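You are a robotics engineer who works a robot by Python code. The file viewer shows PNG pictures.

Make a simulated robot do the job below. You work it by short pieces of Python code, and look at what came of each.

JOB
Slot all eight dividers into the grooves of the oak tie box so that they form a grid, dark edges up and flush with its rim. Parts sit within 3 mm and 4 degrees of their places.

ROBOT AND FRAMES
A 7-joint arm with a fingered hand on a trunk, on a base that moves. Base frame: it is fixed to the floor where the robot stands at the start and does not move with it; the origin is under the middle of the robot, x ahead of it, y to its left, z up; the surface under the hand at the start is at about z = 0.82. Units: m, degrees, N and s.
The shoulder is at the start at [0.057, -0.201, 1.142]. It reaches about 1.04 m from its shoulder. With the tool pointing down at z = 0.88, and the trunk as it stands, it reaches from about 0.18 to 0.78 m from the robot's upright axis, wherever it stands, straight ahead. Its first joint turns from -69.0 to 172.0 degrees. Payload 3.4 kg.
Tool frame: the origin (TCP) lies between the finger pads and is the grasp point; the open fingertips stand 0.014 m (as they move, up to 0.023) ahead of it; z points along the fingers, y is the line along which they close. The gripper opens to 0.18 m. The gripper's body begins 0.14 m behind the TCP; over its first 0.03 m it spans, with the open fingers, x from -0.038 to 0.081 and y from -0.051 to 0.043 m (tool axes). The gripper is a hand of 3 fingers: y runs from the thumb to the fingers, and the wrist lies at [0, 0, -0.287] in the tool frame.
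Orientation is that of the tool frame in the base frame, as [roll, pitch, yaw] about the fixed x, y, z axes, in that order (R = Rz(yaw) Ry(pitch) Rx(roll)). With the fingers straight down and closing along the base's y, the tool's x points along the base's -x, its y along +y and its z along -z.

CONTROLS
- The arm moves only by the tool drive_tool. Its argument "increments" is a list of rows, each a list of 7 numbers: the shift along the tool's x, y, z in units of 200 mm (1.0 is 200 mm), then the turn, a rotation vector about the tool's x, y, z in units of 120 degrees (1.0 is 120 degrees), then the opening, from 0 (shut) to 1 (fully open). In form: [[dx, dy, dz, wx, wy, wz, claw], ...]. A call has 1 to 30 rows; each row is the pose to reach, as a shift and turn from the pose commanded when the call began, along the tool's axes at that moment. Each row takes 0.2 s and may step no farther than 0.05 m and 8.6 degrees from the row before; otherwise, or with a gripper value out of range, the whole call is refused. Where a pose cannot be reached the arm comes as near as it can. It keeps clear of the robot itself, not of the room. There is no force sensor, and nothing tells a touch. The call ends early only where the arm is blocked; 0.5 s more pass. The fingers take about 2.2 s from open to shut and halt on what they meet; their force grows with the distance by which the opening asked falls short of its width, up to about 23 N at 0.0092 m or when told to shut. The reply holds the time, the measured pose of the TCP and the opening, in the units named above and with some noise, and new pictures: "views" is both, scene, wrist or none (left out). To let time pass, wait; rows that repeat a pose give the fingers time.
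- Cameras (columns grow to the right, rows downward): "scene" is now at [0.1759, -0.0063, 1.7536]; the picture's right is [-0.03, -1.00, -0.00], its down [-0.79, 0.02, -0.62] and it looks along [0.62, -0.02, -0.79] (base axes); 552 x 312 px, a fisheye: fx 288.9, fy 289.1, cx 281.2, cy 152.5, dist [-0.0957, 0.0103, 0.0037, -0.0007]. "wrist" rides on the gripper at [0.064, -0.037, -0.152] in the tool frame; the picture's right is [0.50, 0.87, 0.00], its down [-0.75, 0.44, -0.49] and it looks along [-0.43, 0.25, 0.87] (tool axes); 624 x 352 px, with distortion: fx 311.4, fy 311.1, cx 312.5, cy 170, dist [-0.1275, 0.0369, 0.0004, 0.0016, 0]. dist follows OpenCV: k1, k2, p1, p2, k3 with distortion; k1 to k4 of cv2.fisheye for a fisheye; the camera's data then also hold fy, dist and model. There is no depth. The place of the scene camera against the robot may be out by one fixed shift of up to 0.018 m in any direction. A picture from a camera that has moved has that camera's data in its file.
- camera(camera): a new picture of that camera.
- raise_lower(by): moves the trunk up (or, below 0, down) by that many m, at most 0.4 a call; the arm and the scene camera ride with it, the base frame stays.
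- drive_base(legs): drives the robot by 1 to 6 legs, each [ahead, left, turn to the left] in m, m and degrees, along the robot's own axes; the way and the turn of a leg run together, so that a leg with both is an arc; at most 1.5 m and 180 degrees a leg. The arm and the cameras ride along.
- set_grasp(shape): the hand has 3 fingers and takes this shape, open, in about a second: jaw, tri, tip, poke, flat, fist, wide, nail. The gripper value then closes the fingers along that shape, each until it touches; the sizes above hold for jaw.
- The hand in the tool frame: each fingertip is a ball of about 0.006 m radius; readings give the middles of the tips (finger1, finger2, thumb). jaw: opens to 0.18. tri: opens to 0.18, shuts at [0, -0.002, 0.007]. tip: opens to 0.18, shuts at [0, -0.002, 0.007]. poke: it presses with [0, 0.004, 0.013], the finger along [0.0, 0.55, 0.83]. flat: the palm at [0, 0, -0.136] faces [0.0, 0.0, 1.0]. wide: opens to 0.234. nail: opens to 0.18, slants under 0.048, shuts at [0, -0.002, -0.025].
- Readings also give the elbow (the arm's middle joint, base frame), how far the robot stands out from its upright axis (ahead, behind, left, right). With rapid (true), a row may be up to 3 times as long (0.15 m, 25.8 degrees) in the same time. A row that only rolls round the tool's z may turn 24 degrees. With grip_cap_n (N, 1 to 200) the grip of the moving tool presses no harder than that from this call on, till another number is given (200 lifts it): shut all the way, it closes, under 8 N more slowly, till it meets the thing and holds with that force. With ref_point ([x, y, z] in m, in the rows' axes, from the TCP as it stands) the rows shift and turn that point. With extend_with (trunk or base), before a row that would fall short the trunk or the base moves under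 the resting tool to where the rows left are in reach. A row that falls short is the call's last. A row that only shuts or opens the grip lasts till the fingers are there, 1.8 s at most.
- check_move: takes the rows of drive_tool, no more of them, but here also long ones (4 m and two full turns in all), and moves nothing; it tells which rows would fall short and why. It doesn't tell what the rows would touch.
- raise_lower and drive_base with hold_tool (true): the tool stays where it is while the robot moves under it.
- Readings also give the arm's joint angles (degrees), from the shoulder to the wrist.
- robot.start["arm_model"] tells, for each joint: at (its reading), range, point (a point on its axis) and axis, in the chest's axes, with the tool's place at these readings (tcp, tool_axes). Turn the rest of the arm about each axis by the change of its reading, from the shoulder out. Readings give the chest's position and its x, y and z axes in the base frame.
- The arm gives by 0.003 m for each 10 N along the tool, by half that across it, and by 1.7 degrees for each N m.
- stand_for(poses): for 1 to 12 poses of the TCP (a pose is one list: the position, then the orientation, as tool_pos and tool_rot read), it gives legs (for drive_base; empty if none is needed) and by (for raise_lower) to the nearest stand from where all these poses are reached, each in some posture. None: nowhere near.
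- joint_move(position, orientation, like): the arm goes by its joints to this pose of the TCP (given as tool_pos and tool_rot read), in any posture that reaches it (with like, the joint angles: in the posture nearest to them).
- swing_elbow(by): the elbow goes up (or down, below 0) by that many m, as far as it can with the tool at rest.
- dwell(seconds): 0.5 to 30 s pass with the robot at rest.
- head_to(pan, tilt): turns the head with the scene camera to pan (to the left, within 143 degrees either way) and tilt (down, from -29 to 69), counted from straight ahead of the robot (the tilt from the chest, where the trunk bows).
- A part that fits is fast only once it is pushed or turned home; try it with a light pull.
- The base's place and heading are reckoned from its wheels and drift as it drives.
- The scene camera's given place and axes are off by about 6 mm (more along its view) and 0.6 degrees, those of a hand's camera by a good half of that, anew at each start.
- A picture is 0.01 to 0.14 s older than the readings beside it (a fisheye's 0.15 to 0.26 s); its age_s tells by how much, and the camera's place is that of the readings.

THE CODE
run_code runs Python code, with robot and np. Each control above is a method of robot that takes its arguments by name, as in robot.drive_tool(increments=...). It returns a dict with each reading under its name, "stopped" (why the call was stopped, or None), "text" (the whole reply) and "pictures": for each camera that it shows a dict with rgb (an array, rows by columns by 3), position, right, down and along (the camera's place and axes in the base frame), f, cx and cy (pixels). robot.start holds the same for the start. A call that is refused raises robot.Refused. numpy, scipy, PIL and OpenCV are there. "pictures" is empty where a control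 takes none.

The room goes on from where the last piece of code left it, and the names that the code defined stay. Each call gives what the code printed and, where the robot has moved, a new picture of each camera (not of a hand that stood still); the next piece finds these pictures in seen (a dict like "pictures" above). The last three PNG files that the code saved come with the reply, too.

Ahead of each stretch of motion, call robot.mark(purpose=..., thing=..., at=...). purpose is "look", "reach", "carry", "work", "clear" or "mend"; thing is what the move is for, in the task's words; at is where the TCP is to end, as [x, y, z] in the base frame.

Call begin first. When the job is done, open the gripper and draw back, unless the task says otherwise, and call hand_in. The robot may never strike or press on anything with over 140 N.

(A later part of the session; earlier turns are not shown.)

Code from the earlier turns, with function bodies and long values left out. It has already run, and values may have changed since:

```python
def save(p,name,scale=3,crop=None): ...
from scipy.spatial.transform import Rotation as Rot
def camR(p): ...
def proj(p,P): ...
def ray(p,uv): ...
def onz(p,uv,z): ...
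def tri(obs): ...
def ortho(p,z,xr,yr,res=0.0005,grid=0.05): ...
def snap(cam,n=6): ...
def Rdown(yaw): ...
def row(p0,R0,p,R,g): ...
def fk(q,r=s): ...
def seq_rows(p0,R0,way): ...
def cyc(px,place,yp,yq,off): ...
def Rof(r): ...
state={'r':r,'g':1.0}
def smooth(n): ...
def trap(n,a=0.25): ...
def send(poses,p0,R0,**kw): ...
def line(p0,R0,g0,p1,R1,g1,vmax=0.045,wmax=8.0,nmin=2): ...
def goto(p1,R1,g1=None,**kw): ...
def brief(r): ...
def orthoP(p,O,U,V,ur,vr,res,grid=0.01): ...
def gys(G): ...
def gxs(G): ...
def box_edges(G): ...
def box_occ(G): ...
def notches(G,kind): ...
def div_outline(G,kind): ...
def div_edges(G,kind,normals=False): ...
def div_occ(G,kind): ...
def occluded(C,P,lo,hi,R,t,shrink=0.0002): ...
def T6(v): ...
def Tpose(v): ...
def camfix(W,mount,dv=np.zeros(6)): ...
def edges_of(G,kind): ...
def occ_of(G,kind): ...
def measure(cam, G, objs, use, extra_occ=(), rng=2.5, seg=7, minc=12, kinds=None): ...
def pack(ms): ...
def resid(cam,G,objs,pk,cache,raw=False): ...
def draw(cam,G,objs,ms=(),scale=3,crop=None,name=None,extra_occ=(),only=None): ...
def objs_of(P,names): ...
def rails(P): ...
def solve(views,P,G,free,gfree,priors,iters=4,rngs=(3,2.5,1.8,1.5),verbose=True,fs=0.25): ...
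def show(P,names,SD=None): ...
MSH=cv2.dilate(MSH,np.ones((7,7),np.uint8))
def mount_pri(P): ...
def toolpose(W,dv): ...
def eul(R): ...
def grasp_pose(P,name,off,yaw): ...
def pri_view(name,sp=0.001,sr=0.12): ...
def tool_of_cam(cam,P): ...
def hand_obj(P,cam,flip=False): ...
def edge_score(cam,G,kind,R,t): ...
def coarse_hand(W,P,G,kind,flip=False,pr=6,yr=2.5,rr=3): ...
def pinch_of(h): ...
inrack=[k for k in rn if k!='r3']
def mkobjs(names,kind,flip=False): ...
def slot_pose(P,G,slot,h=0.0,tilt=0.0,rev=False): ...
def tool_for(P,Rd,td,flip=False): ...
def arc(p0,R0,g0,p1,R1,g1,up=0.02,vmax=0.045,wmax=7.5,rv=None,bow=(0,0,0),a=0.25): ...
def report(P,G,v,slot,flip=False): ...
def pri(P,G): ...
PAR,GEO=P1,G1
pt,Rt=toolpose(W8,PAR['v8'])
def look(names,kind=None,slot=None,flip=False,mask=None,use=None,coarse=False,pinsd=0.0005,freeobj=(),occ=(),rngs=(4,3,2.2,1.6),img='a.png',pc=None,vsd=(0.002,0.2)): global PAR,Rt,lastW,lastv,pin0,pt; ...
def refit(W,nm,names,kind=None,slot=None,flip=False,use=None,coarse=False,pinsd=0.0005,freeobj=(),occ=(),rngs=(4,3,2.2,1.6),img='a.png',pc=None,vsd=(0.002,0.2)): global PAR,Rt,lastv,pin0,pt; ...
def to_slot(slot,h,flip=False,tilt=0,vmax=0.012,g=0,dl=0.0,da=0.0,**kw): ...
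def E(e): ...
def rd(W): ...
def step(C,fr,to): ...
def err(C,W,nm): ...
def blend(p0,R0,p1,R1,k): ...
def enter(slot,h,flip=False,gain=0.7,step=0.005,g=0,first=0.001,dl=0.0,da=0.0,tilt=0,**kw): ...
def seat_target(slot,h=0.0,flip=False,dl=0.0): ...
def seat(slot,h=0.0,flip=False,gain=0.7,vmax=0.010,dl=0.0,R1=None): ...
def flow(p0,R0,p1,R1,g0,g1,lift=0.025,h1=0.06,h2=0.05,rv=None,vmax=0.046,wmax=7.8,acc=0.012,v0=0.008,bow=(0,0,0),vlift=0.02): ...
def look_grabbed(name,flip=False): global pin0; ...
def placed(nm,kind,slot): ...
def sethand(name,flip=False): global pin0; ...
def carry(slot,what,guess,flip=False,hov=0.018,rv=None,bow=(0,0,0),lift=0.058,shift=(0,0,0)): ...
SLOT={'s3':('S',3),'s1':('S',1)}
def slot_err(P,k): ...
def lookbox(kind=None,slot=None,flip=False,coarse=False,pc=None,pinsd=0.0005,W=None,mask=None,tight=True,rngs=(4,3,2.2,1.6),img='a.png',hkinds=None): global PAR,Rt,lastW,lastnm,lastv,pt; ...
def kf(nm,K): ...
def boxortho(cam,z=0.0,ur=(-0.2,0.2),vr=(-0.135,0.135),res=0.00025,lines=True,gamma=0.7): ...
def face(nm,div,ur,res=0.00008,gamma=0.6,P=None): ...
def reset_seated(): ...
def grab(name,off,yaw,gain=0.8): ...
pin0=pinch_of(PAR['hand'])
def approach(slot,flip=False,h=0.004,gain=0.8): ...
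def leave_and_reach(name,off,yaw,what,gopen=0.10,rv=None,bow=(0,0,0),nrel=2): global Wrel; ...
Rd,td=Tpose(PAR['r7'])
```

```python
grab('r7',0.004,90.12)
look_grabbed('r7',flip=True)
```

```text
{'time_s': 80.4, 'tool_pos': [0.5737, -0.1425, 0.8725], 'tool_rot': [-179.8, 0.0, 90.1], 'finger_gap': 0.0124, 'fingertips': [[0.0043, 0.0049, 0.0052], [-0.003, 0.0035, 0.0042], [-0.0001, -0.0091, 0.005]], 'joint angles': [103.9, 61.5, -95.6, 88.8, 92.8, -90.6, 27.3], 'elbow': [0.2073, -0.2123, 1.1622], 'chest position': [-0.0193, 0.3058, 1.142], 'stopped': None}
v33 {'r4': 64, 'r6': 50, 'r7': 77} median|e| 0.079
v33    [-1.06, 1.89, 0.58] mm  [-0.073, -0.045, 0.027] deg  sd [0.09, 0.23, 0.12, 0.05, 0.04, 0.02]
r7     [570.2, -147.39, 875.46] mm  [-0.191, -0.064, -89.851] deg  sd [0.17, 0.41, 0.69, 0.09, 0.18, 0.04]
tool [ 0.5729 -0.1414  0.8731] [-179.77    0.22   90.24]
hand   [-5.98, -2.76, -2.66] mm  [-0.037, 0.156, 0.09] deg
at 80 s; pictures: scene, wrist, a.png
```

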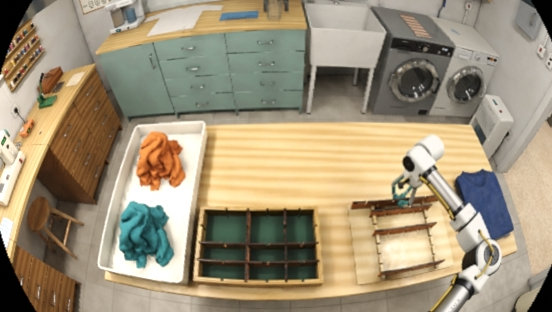

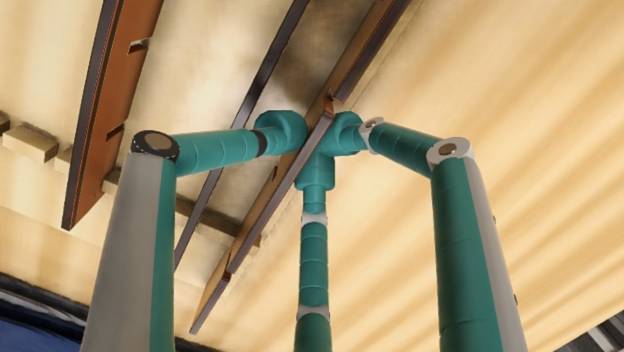

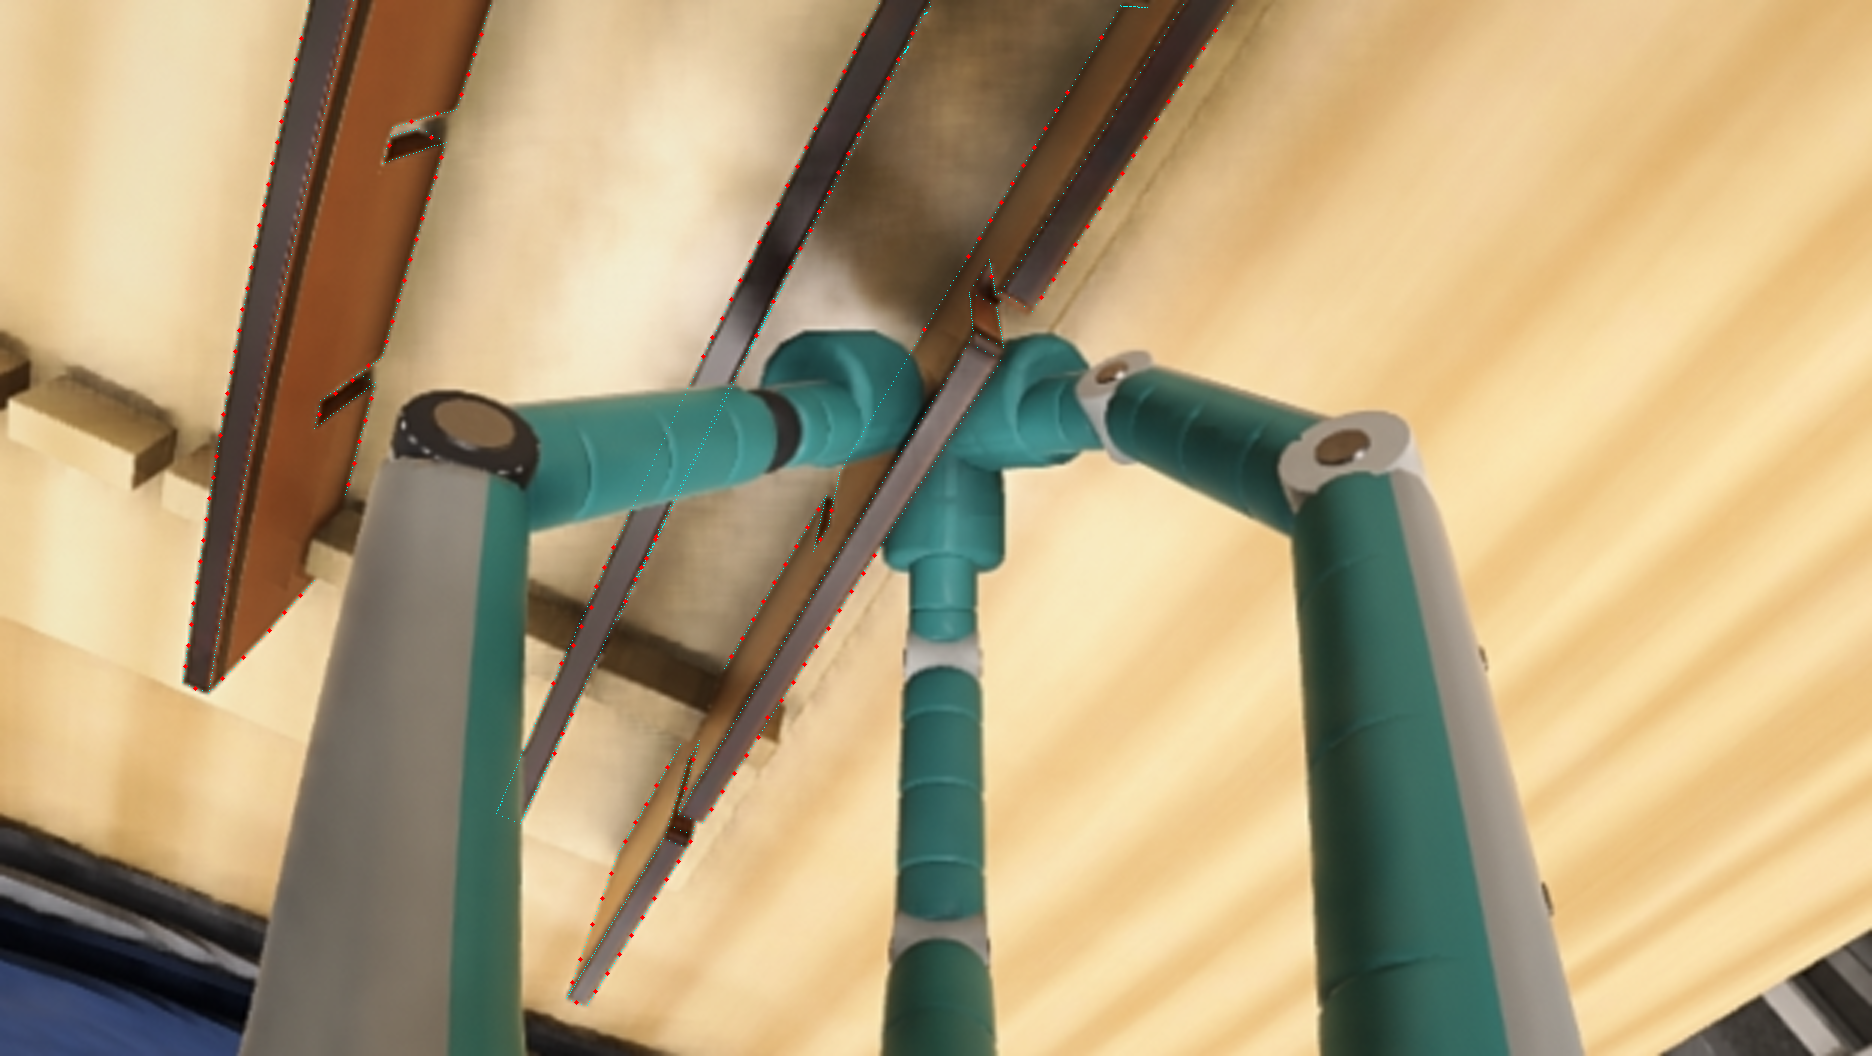

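```python
def carry(slot,what,guess,flip=False,hov=0.018,rv=None,bow=(0,0,0),lift=0.058,shift=(0,0,0),**fk_):
    piv=np.array([0,-0.0027,0.006]);Rg=E(guess)
    PAR['hand']=np.r_[piv-Rg@(pin0*[1,0,1]),np.radians(guess)]
    pin0[1]=-0.0003
    p1,R1=tool_for(PAR,*slot_pose(PAR,GEO,slot,GEO['H']+hov),flip)
    if isinstance(rv,str):
        sg=1 if rv=='cw' else -1     # about tool z (down): 'ccw' seen from above is negative
        rv=Rot.from_matrix(Rt.T@R1).as_rotvec()
        if rv[2]*sg<0: rv=rv-2*np.pi*rv/np.linalg.norm(rv)
    kw=dict(lift=lift,h1=0.04,h2=0.03,rv=rv,bow=bow,vlift=0.018,v0=0.005,acc=0.010);kw.update(fk_)
    path=flow(pt+shift,Rt,p1,R1,0,0,**kw)
    rows=[row(pt,Rt,*q) for q in path]
    if rv is not None:
        print('tool tilt on the way',np.round(max(np.degrees(np.arccos(-q[1][2,2])) for q in path),2),'last row',np.round(rows[-1],3))
    c=robot.check_move(increments=rows[:30])['text'];print(len(path),c.split('\n')[0])
    assert 'every row' in c and len(path)<=30
    robot.mark(purpose="carry",thing=what,at=[float(x) for x in p1-[0,0,GEO['H']+hov]])
    r=send(path,pt,Rt);brief(r)
carry(('L',2),"third long divider",[0.3,0.3,-0.3],flip=True,hov=0.022,rv='ccw',wmax=8.4,acc=0.012,vlift=0.02)
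inrack.remove('r7')
v=lookbox('L',('L',2),flip=True,coarse=True,pc=dict(pr=3,yr=3.5,rr=2),pinsd=0.001,hkinds=kf,tight=False)
```

```text
tool tilt on the way 0.42 last row [ 2.539e+00 -4.170e-01 -3.780e-01 -7.000e-03  1.000e-03 -1.493e+00
  0.000e+00]
27 every row is in reach
{'time_s': 87.2, 'tool_pos': [0.4887, 0.3666, 0.948], 'tool_rot': [179.8, 0.5, -90.7], 'finger_gap': 0.0123, 'fingertips': [[0.0043, 0.0049, 0.0052], [-0.003, 0.0035, 0.0042], [-0.0001, -0.0091, 0.005]], 'joint angles': [103.0, 18.6, -82.9, 104.5, 97.9, -96.8, -92.3], 'elbow': [0.3688, 0.0198, 1.1875], 'chest position': [-0.0208, 0.3093, 1.1475], 'stopped': None}
coarse [0.  0.  0.5]
v34 {'l1': 22, 'l0': 18, 's3': 17, 'box': 78, 's1': 36, 'hand': 84} median|e| 0.059
v34    [-2.23, -0.62, 0.21] mm  [-0.051, 0.193, 0.014] deg  sd [0.19, 0.16, 0.15, 0.02, 0.04, 0.02]
hand   [-6.05, -3.01, -2.7] mm  [0.082, 0.678, 0.187] deg  sd [0.23, 0.12, 0.48, 0.07, 0.18, 0.04]
   s3 along/across/up [ 0.26  0.12 -0.48] [-0.22  0.01  0.02]
   s1 along/across/up [ 0.43 -0.21  1.74] [ 0.27 -0.56  0.07]
   l0 along/across/up [-0.33  0.11  0.56] [-0.03  0.02  0.01]
   l1 along/across/up [-0.53 -0.04 -1.41] [0.12 0.1  0.  ]
tool [0.4885 0.366  0.9475] [179.68   0.58 -90.66]
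pinch [5.94 0.   8.78] [ 5.96 -0.3   8.67]
  seen end bottom   along -0.36  across -2.97  above rim 22.13
  other end bottom  along -0.34  across 1.07  above rim 22.78
  seen end top      along -0.28  across -3.18  above rim 71.51
  other end top     along -0.26  across 0.86  above rim 72.17
  rel. angles [ 0.24  0.1  -0.6 ]
at 87 s; pictures: scene, wrist, a.png
```

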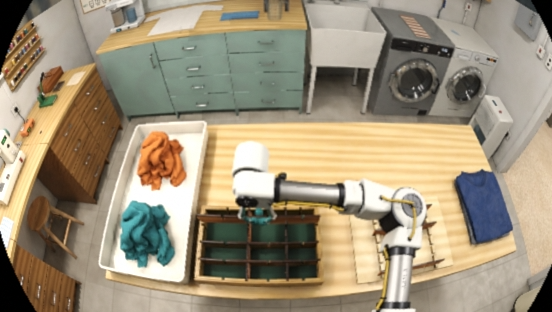

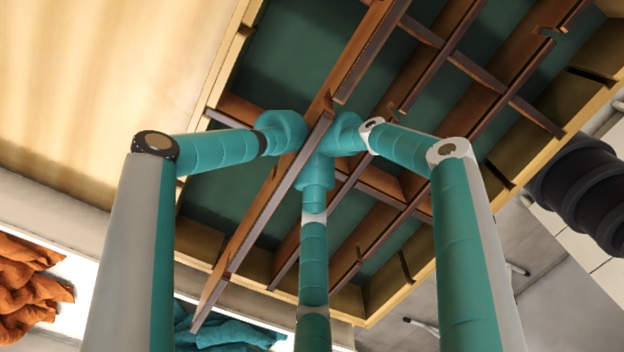

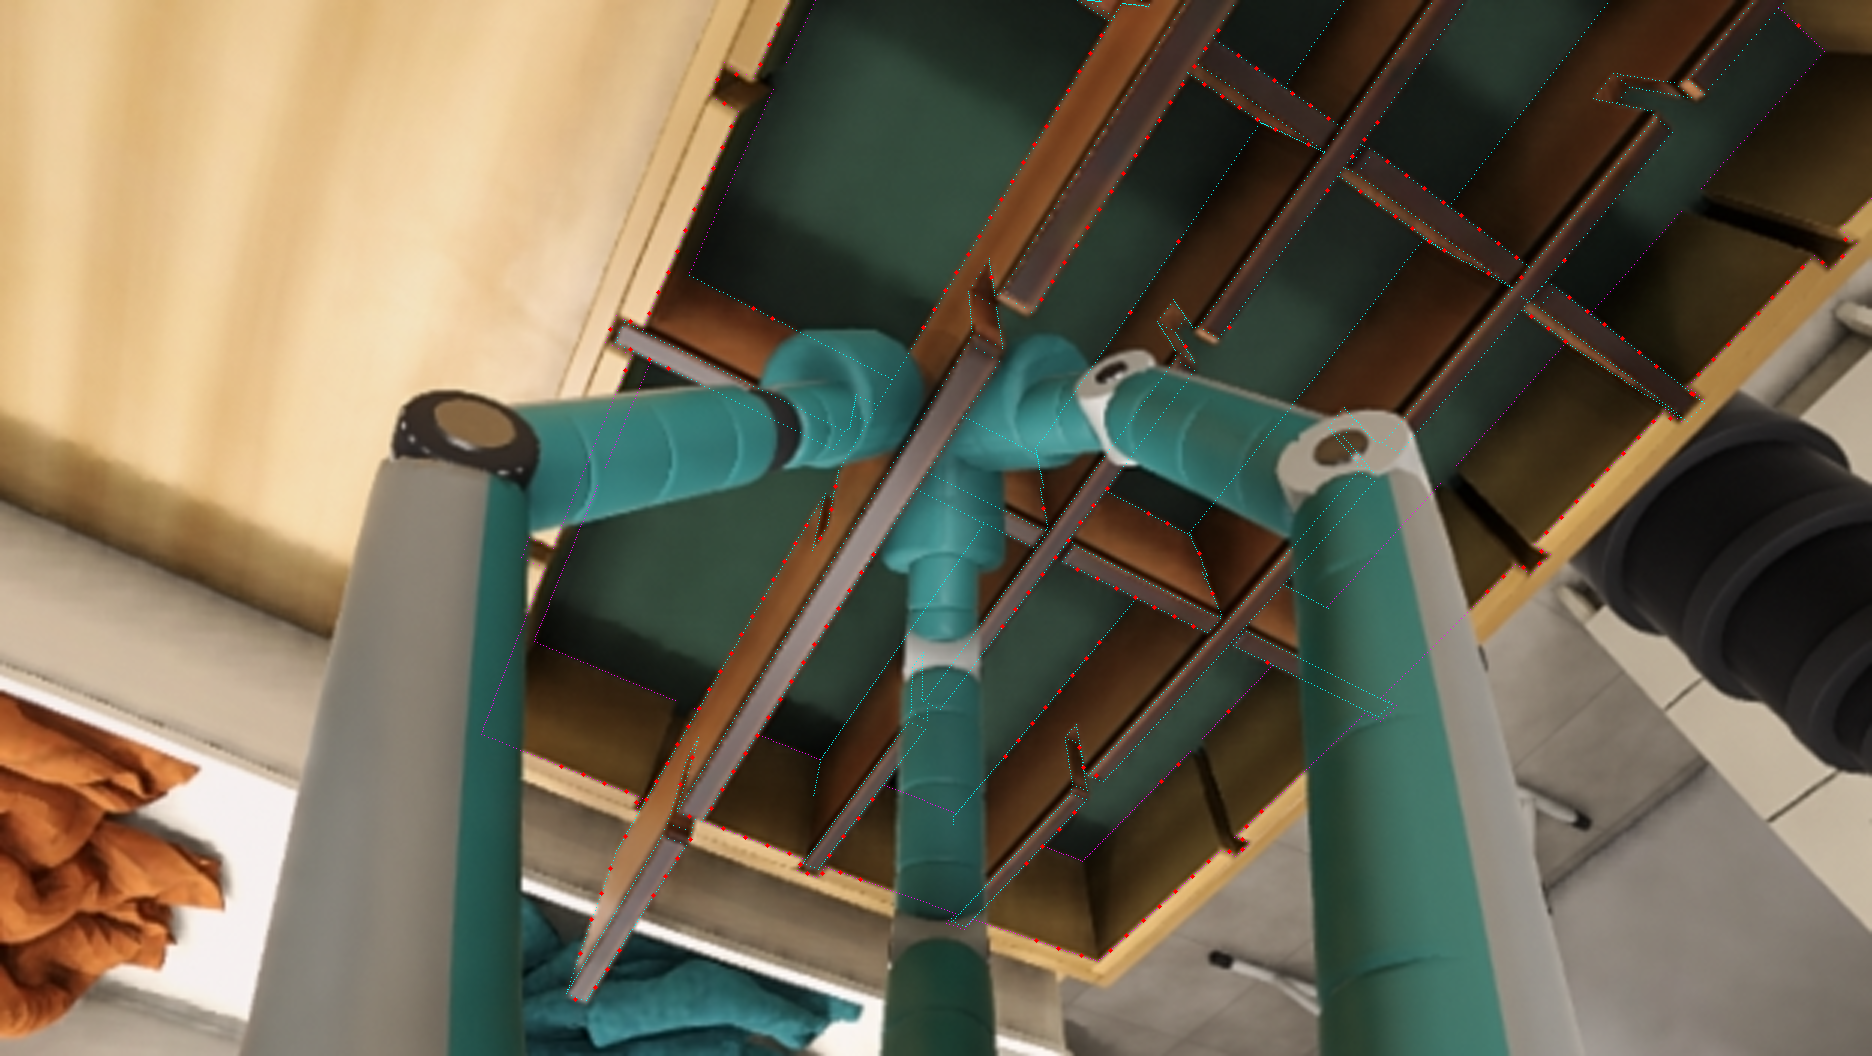

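```python
pin0=pinch_of(PAR['hand'])
v=lookbox('L',('L',2),flip=True,W=lastW,hkinds=kf,rngs=(2.2,1.6),img=None)
approach(('L',2),flip=True,gain=0.85)
v=lookbox('L',('L',2),flip=True,hkinds=kf,rngs=(3.5,2.5,1.8,1.6))
```

```text
v34 {'l1': 22, 'l0': 17, 's3': 16, 'box': 79, 's1': 33, 'hand': 84} median|e| 0.053
v34    [-2.23, -0.58, 0.22] mm  [-0.054, 0.193, 0.016] deg  sd [0.19, 0.16, 0.14, 0.02, 0.04, 0.02]
hand   [-6.04, -3.02, -2.74] mm  [0.078, 0.691, 0.184] deg  sd [0.18, 0.08, 0.29, 0.06, 0.14, 0.03]
   s3 along/across/up [ 0.12  0.31 -0.02] [-0.25  0.    0.02]
   s1 along/across/up [ 1.91 -0.08  0.05] [ 0.2  -0.    0.11]
   l0 along/across/up [-0.31  0.32  0.04] [-0.02 -0.    0.03]
   l1 along/across/up [-0.52 -0.62 -0.05] [ 0.2   0.   -0.04]
tool [0.4885 0.366  0.9475] [179.68   0.58 -90.66]
pinch [5.93 0.01 8.81] [5.94 0.   8.78]
  seen end bottom   along -0.36  across -2.96  above rim 22.10
  other end bottom  along -0.34  across 1.05  above rim 22.87
  seen end top      along -0.26  across -3.17  above rim 71.48
  other end top     along -0.24  across 0.84  above rim 72.25
  rel. angles [ 0.24  0.11 -0.6 ]
{'time_s': 88.4, 'tool_pos': [0.4882, 0.3659, 0.9289], 'tool_rot': [179.7, 0.6, -90.3], 'finger_gap': 0.0123, 'fingertips': [[0.0043, 0.0049, 0.0052], [-0.003, 0.0035, 0.0042], [-0.0001, -0.0091, 0.005]], 'joint angles': [102.5, 19.0, -84.6, 105.3, 96.9, -95.0, -92.7], 'elbow': [0.3695, 0.0202, 1.1823], 'chest position': [-0.0184, 0.3087, 1.1449], 'stopped': None}
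v35 {'l1': 19, 'l0': 20, 's3': 15, 'box': 78, 's1': 35, 'hand': 73} median|e| 0.072
v35    [-1.24, -0.36, 0.32] mm  [-0.07, 0.119, 0.16] deg  sd [0.17, 0.14, 0.14, 0.02, 0.04, 0.02]
hand   [-6.13, -3.05, -2.85] mm  [0.046, 0.863, 0.149] deg  sd [0.22, 0.08, 0.29, 0.07, 0.16, 0.03]
   s3 along/across/up [1.69 0.29 0.02] [-0.26 -0.    0.02]
   s1 along/across/up [ 1.57 -0.1   0.05] [ 0.2  -0.    0.11]
   l0 along/across/up [-0.24  0.45  0.07] [-0.22 -0.    0.02]
   l1 along/across/up [-0.54 -0.62 -0.05] [0.17 0.   0.  ]
tool [0.4879 0.3655 0.9294] [179.63   0.64 -90.15]
pinch [5.99 0.04 8.94] [5.94 0.   8.78]
  seen end bottom   along -0.88  across -0.50  above rim 3.74
  other end bottom  along -0.88  across -0.17  above rim 5.26
  seen end top      along -0.69  across -0.79  above rim 53.13
  other end top     along -0.69  across -0.45  above rim 54.64
  rel. angles [ 0.33  0.23 -0.05]
at 88 s; pictures: scene, wrist, a.png
```

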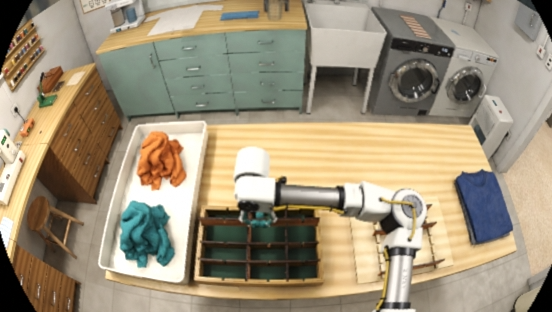

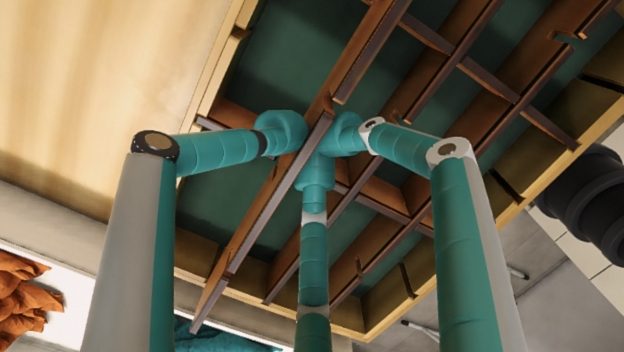

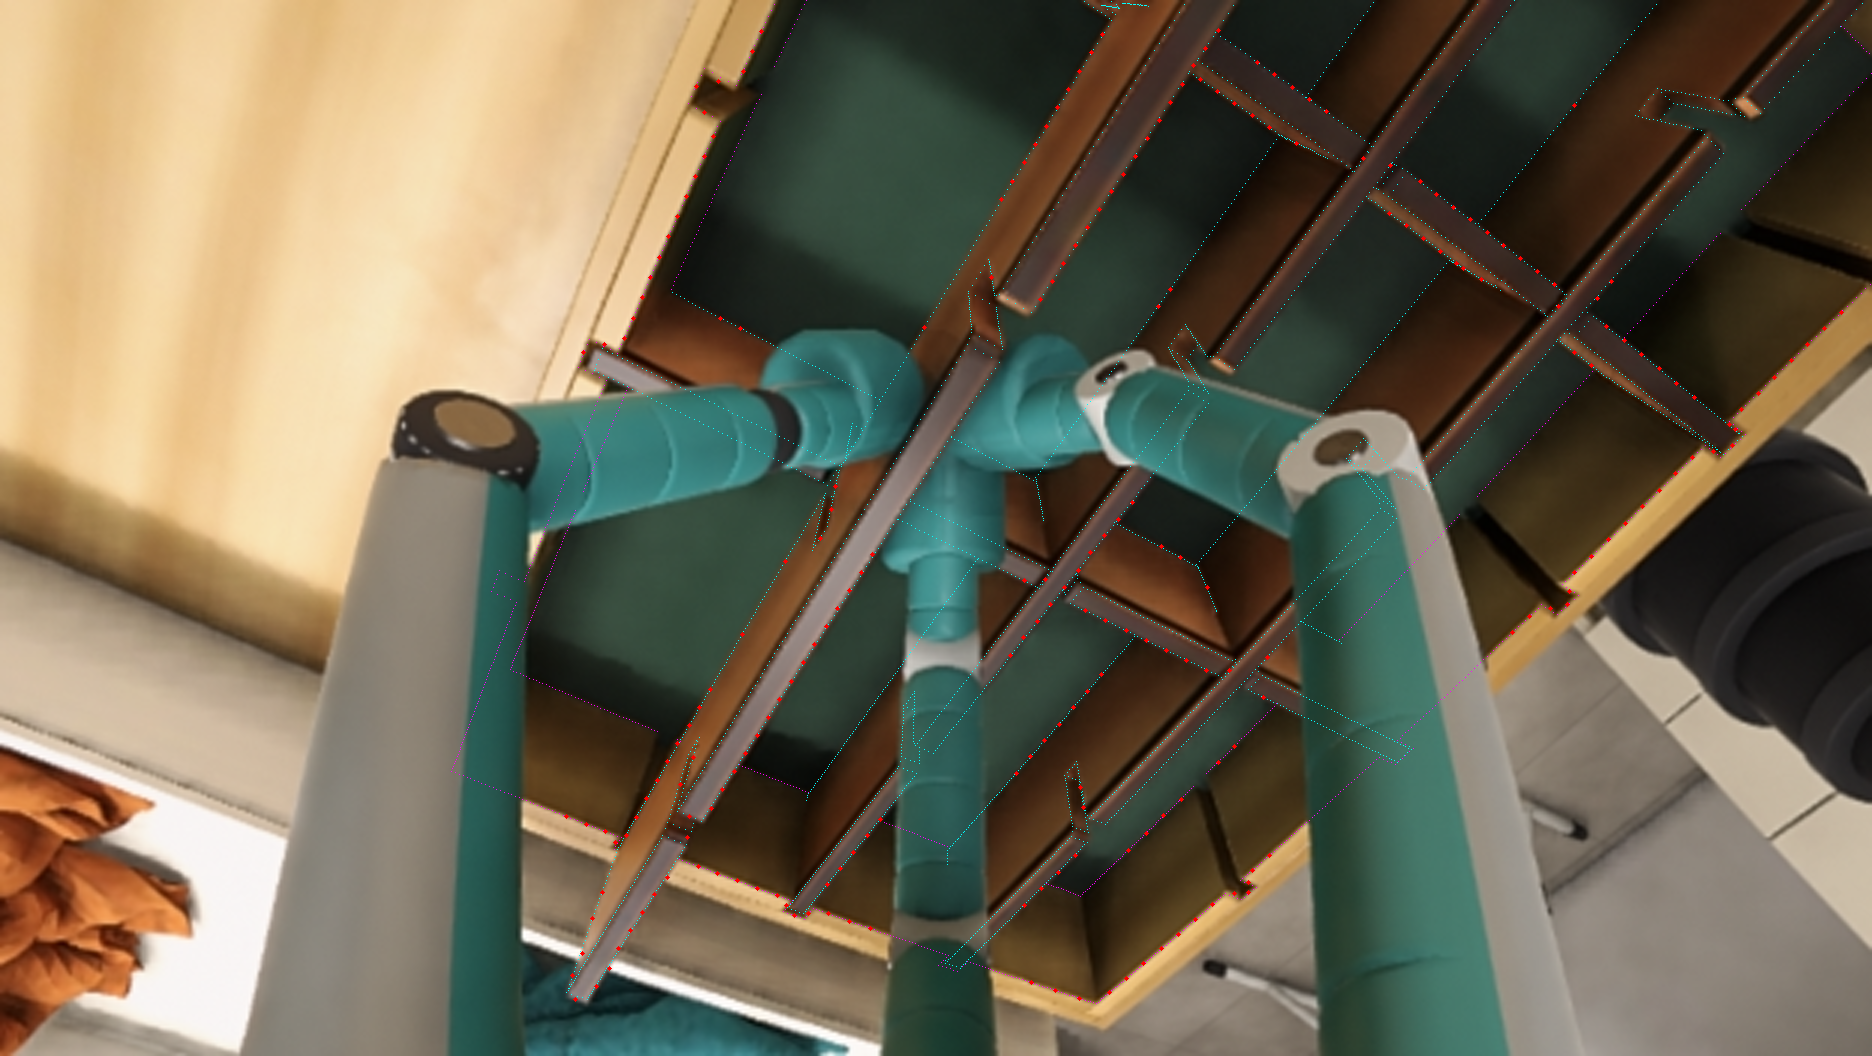

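```python
enter(('L',2),GEO['H']-0.018,flip=True,step=0.006,gain=0.6,first=0.001,dl=-0.0002)
v=lookbox('L',('L',2),flip=True,hkinds=kf,coarse=True,pc=dict(pr=3,yr=0.5,rr=1),rngs=(3,2.2,1.8,1.6))
```

```text
{'time_s': 89.9, 'tool_pos': [0.4888, 0.3665, 0.9063], 'tool_rot': [-179.9, 0.7, -90.2], 'finger_gap': 0.0123, 'fingertips': [[0.0043, 0.0049, 0.0052], [-0.003, 0.0035, 0.0042], [-0.0001, -0.0091, 0.005]], 'joint angles': [100.6, 19.3, -85.9, 106.3, 94.4, -93.5, -92.2], 'elbow': [0.3694, 0.0154, 1.1683], 'chest position': [-0.0183, 0.3086, 1.1449], 'stopped': None}
coarse [ 0.   -1.    0.25]
v36 {'l1': 21, 'l0': 25, 's3': 20, 'box': 74, 's1': 35, 'hand': 68} median|e| 0.079
v36    [0.21, -0.95, -0.17] mm  [0.001, 0.083, 0.09] deg  sd [0.16, 0.12, 0.15, 0.02, 0.04, 0.02]
hand   [-6.2, -3.05, -2.92] mm  [-0.028, 0.829, 0.123] deg  sd [0.26, 0.08, 0.29, 0.08, 0.16, 0.04]
   s3 along/across/up [1.63 0.3  0.02] [-0.21 -0.01 -0.05]
   s1 along/across/up [ 1.59 -0.13  0.06] [ 0.22 -0.01  0.13]
   l0 along/across/up [-0.27  0.54  0.12] [-0.32  0.   -0.01]
   l1 along/across/up [-0.51 -0.58 -0.05] [-0.08  0.    0.  ]
tool [0.4877 0.3662 0.9068] [-179.99    0.67  -90.15]
pinch [6.07 0.03 9.01] [5.94 0.   8.78]
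  seen end bottom   along -0.08  across -0.45  above rim -18.55
  other end bottom  along -0.08  across -0.21  above rim -17.46
  seen end top      along 0.06  across -0.47  above rim 30.84
  other end top     along 0.06  across -0.23  above rim 31.93
  rel. angles [ 0.02  0.16 -0.04]
at 90 s; pictures: scene, wrist, a.png
```

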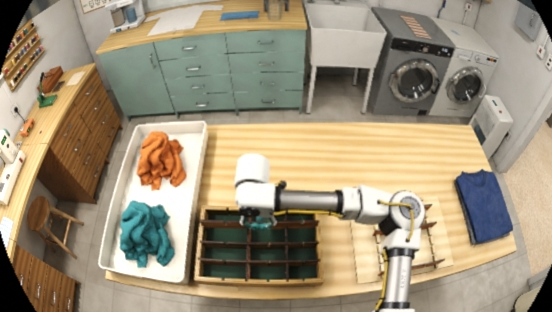

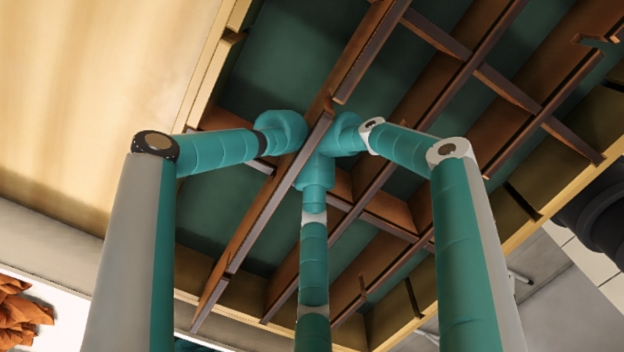

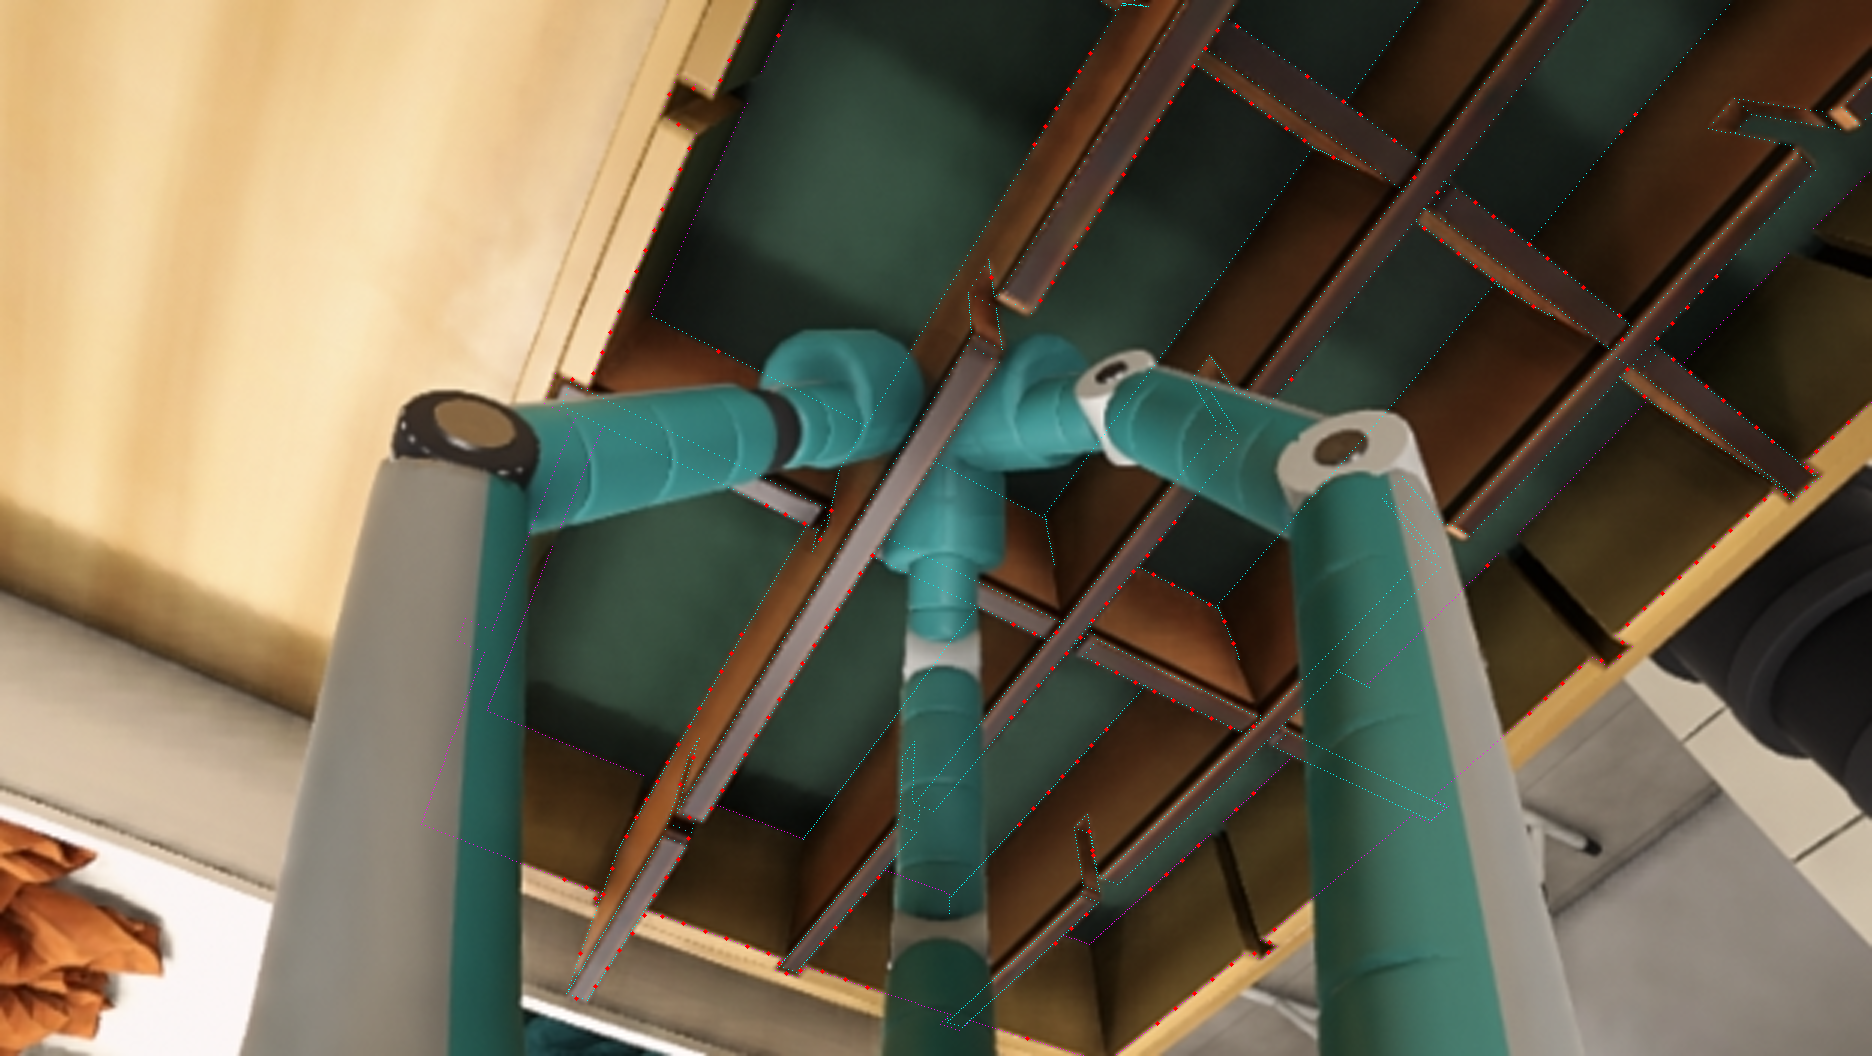

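```python
seat(('L',2),0.0,flip=True,gain=0.6,vmax=0.007,dl=-0.0002)
def kf2(nm,K):
    return not ('end' in K or 'taper' in K) or nm=='box'
v=lookbox('L',('L',2),flip=True,hkinds=kf2,rngs=(3,2.2,1.8,1.6))
save(lastW,'b.png',8,(220,50,440,230))
```

```text
move [ -0.2  -0.1 -31.4]
{'time_s': 91.4, 'tool_pos': [0.4884, 0.3656, 0.8761], 'tool_rot': [-179.9, 0.7, -90.2], 'finger_gap': 0.0121, 'fingertips': [[0.0037, 0.0036, 0.0048], [-0.0041, 0.0049, 0.0046], [-0.0001, -0.0091, 0.005]], 'joint angles': [98.0, 19.5, -87.7, 106.8, 91.3, -91.7, -92.1], 'elbow': [0.3699, 0.0146, 1.1522], 'chest position': [-0.0184, 0.3089, 1.1449], 'stopped': None}
v37 {'l1': 14, 'l0': 40, 's3': 18, 'box': 53, 's1': 27, 'hand': 44} median|e| 0.075
v37    [-0.5, -0.64, 0.57] mm  [-0.055, 0.092, 0.074] deg  sd [0.2, 0.11, 0.21, 0.03, 0.06, 0.03]
hand   [-6.0, -2.95, -2.76] mm  [-0.188, 0.377, 0.124] deg  sd [0.38, 0.08, 0.32, 0.52, 0.27, 0.07]
   s3 along/across/up [ 0.15  0.22 -0.02] [ 0.06 -0.01 -0.1 ]
   s1 along/across/up [ 1.49 -0.03  0.06] [ 0.11 -0.    0.09]
   l0 along/across/up [-0.19  0.69  0.19] [-0.52 -0.    0.  ]
   l1 along/across/up [-0.4  -0.4  -0.04] [-0.02 -0.    0.05]
tool [0.4878 0.3661 0.8763] [-179.99    0.68  -90.11]
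pinch [ 5.94 -0.09  8.8 ] [5.94 0.   8.78]
  seen end bottom   along 0.06  across -0.21  above rim -47.68
  other end bottom  along 0.06  across -0.27  above rim -49.72
  seen end top      along -0.21  across -0.37  above rim 1.70
  other end top     along -0.20  across -0.43  above rim -0.34
  rel. angles [ 0.18 -0.3   0.01]
at 91 s; pictures: scene, wrist, a.png, b.png
```

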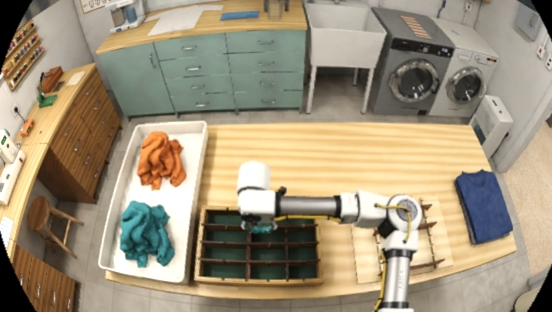

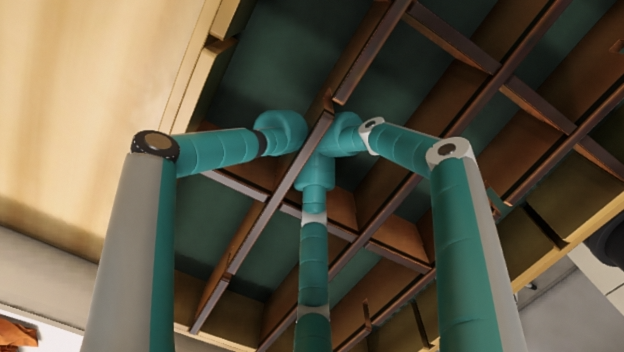

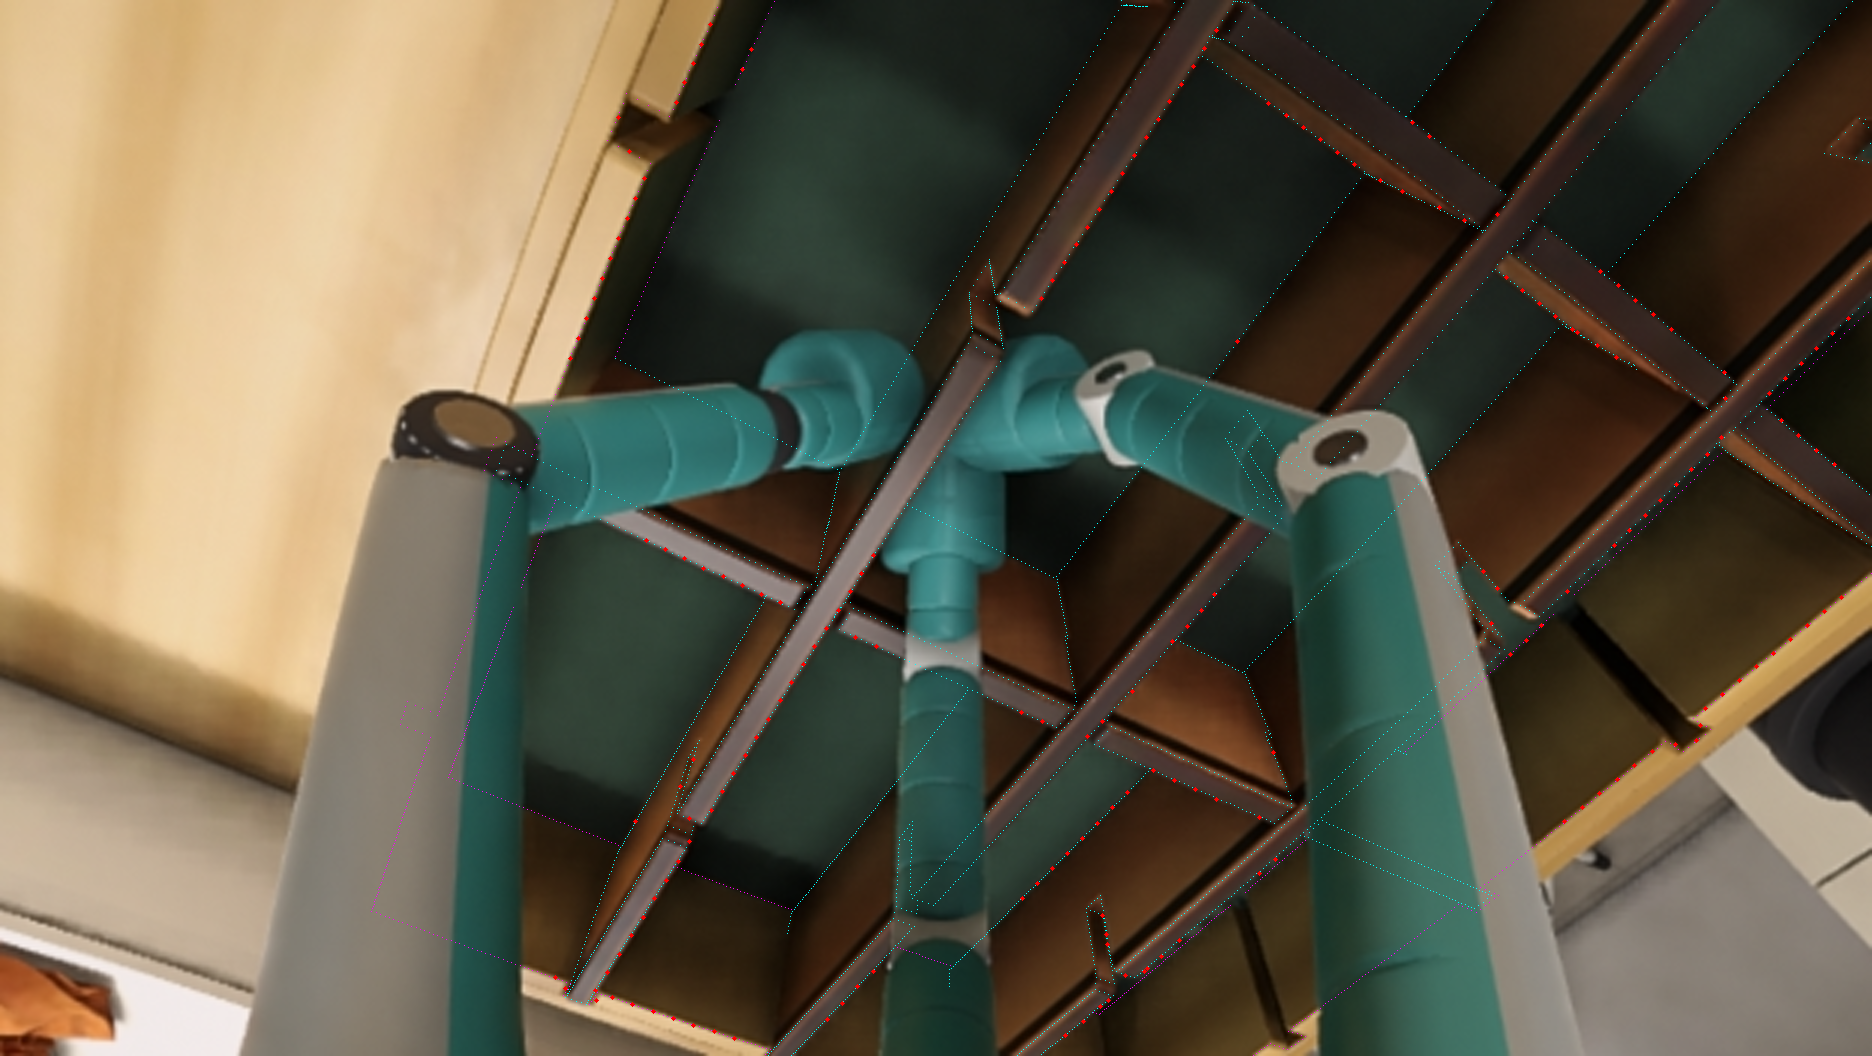

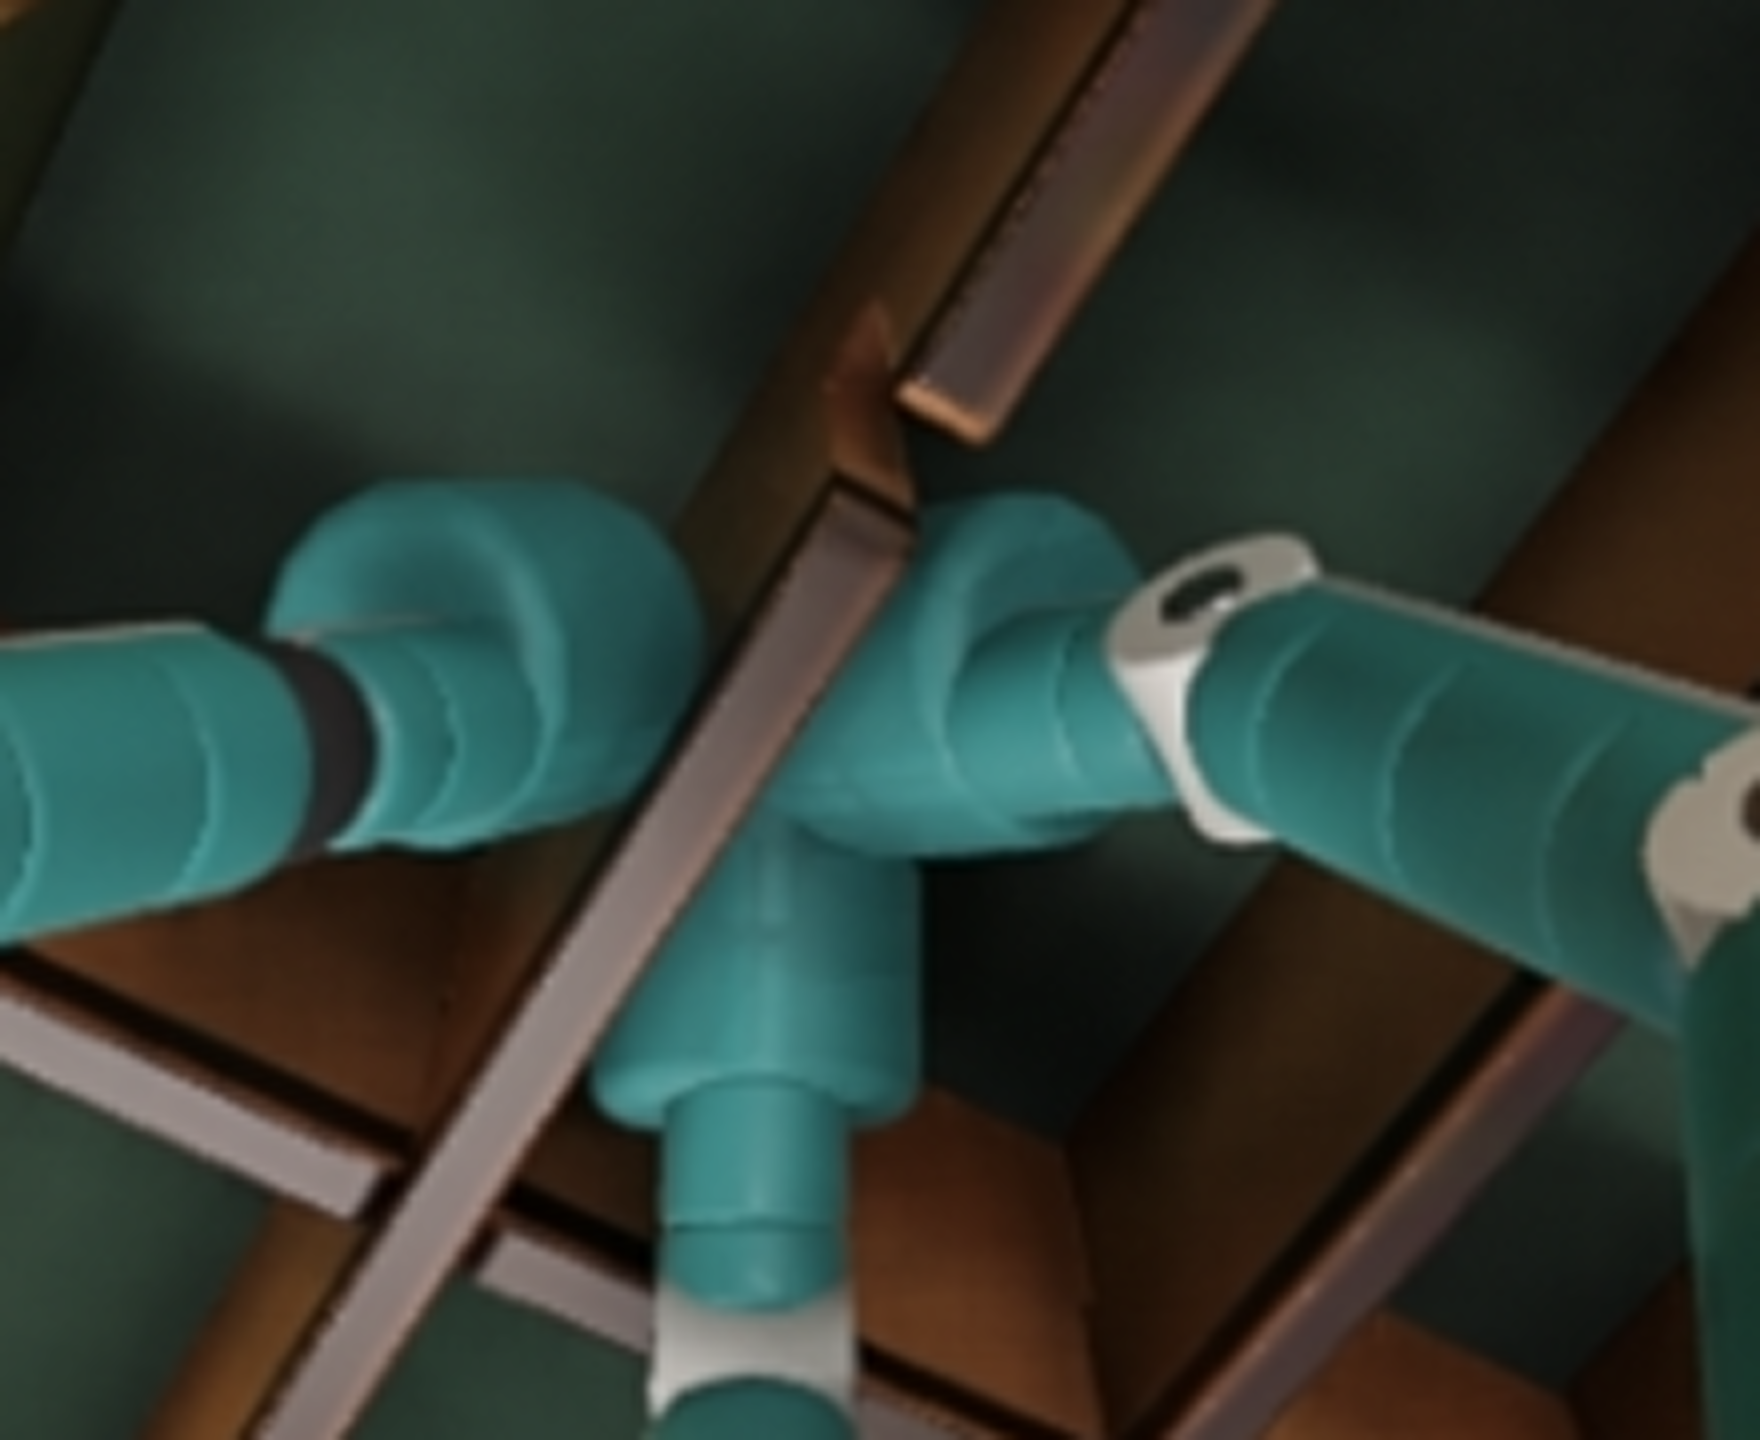

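```python
placed('l2','L',('L',2));SLOT['l2']=('L',2)
for k in ('s1','s3'):
    R,t=slot_pose(PAR,GEO,SLOT[k]);PAR[k]=np.r_[t,Rot.from_matrix(R).as_euler('xyz')]
leave_and_reach('r6',0.0305,90.12,"third short divider (notches down)",gopen=0.10,rv='cw')
v=look(inrack,mask=MSH,occ=rails(PAR))
Rd,td=Tpose(PAR['r6']); print(Rt.T@(td-pt), eul(Rt.T@Rd))
```

```text
released 0.0195 [[0.0061, 0.0059, 0.0049], [-0.0059, 0.0062, 0.006], [-0.0007, -0.0118, 0.0053]]
27 every row is in reach
{'time_s': 98.4, 'tool_pos': [0.5362, -0.1164, 0.9073], 'tool_rot': [179.7, 0.0, 90.1], 'finger_gap': 0.0249, 'fingertips': [[0.017, 0.0093, 0.0073], [-0.0157, 0.0089, 0.0072], [-0.0004, -0.0191, 0.0068]], 'joint angles': [103.9, 65.9, -90.5, 99.5, 93.2, -94.9, 33.9], 'elbow': [0.1833, -0.2242, 1.1634], 'chest position': [-0.0206, 0.3056, 1.1438], 'stopped': None}
v38 {'r0': 4, 'r4': 34, 'r6': 62} median|e| 0.109
v38    [1.6, 0.14, -0.7] mm  [-0.071, 0.057, -0.025] deg  sd [0.1, 0.42, 0.11, 0.07, 0.03, 0.02]
tool [ 0.537  -0.1152  0.9073] [1.7971e+02 4.0000e-02 9.0170e+01]
[-0.03108713 -0.00463592  0.03146129] [-1.7976e+02  4.0000e-02  3.0000e-02]
at 98 s; pictures: scene, wrist, b.png, a.png
```

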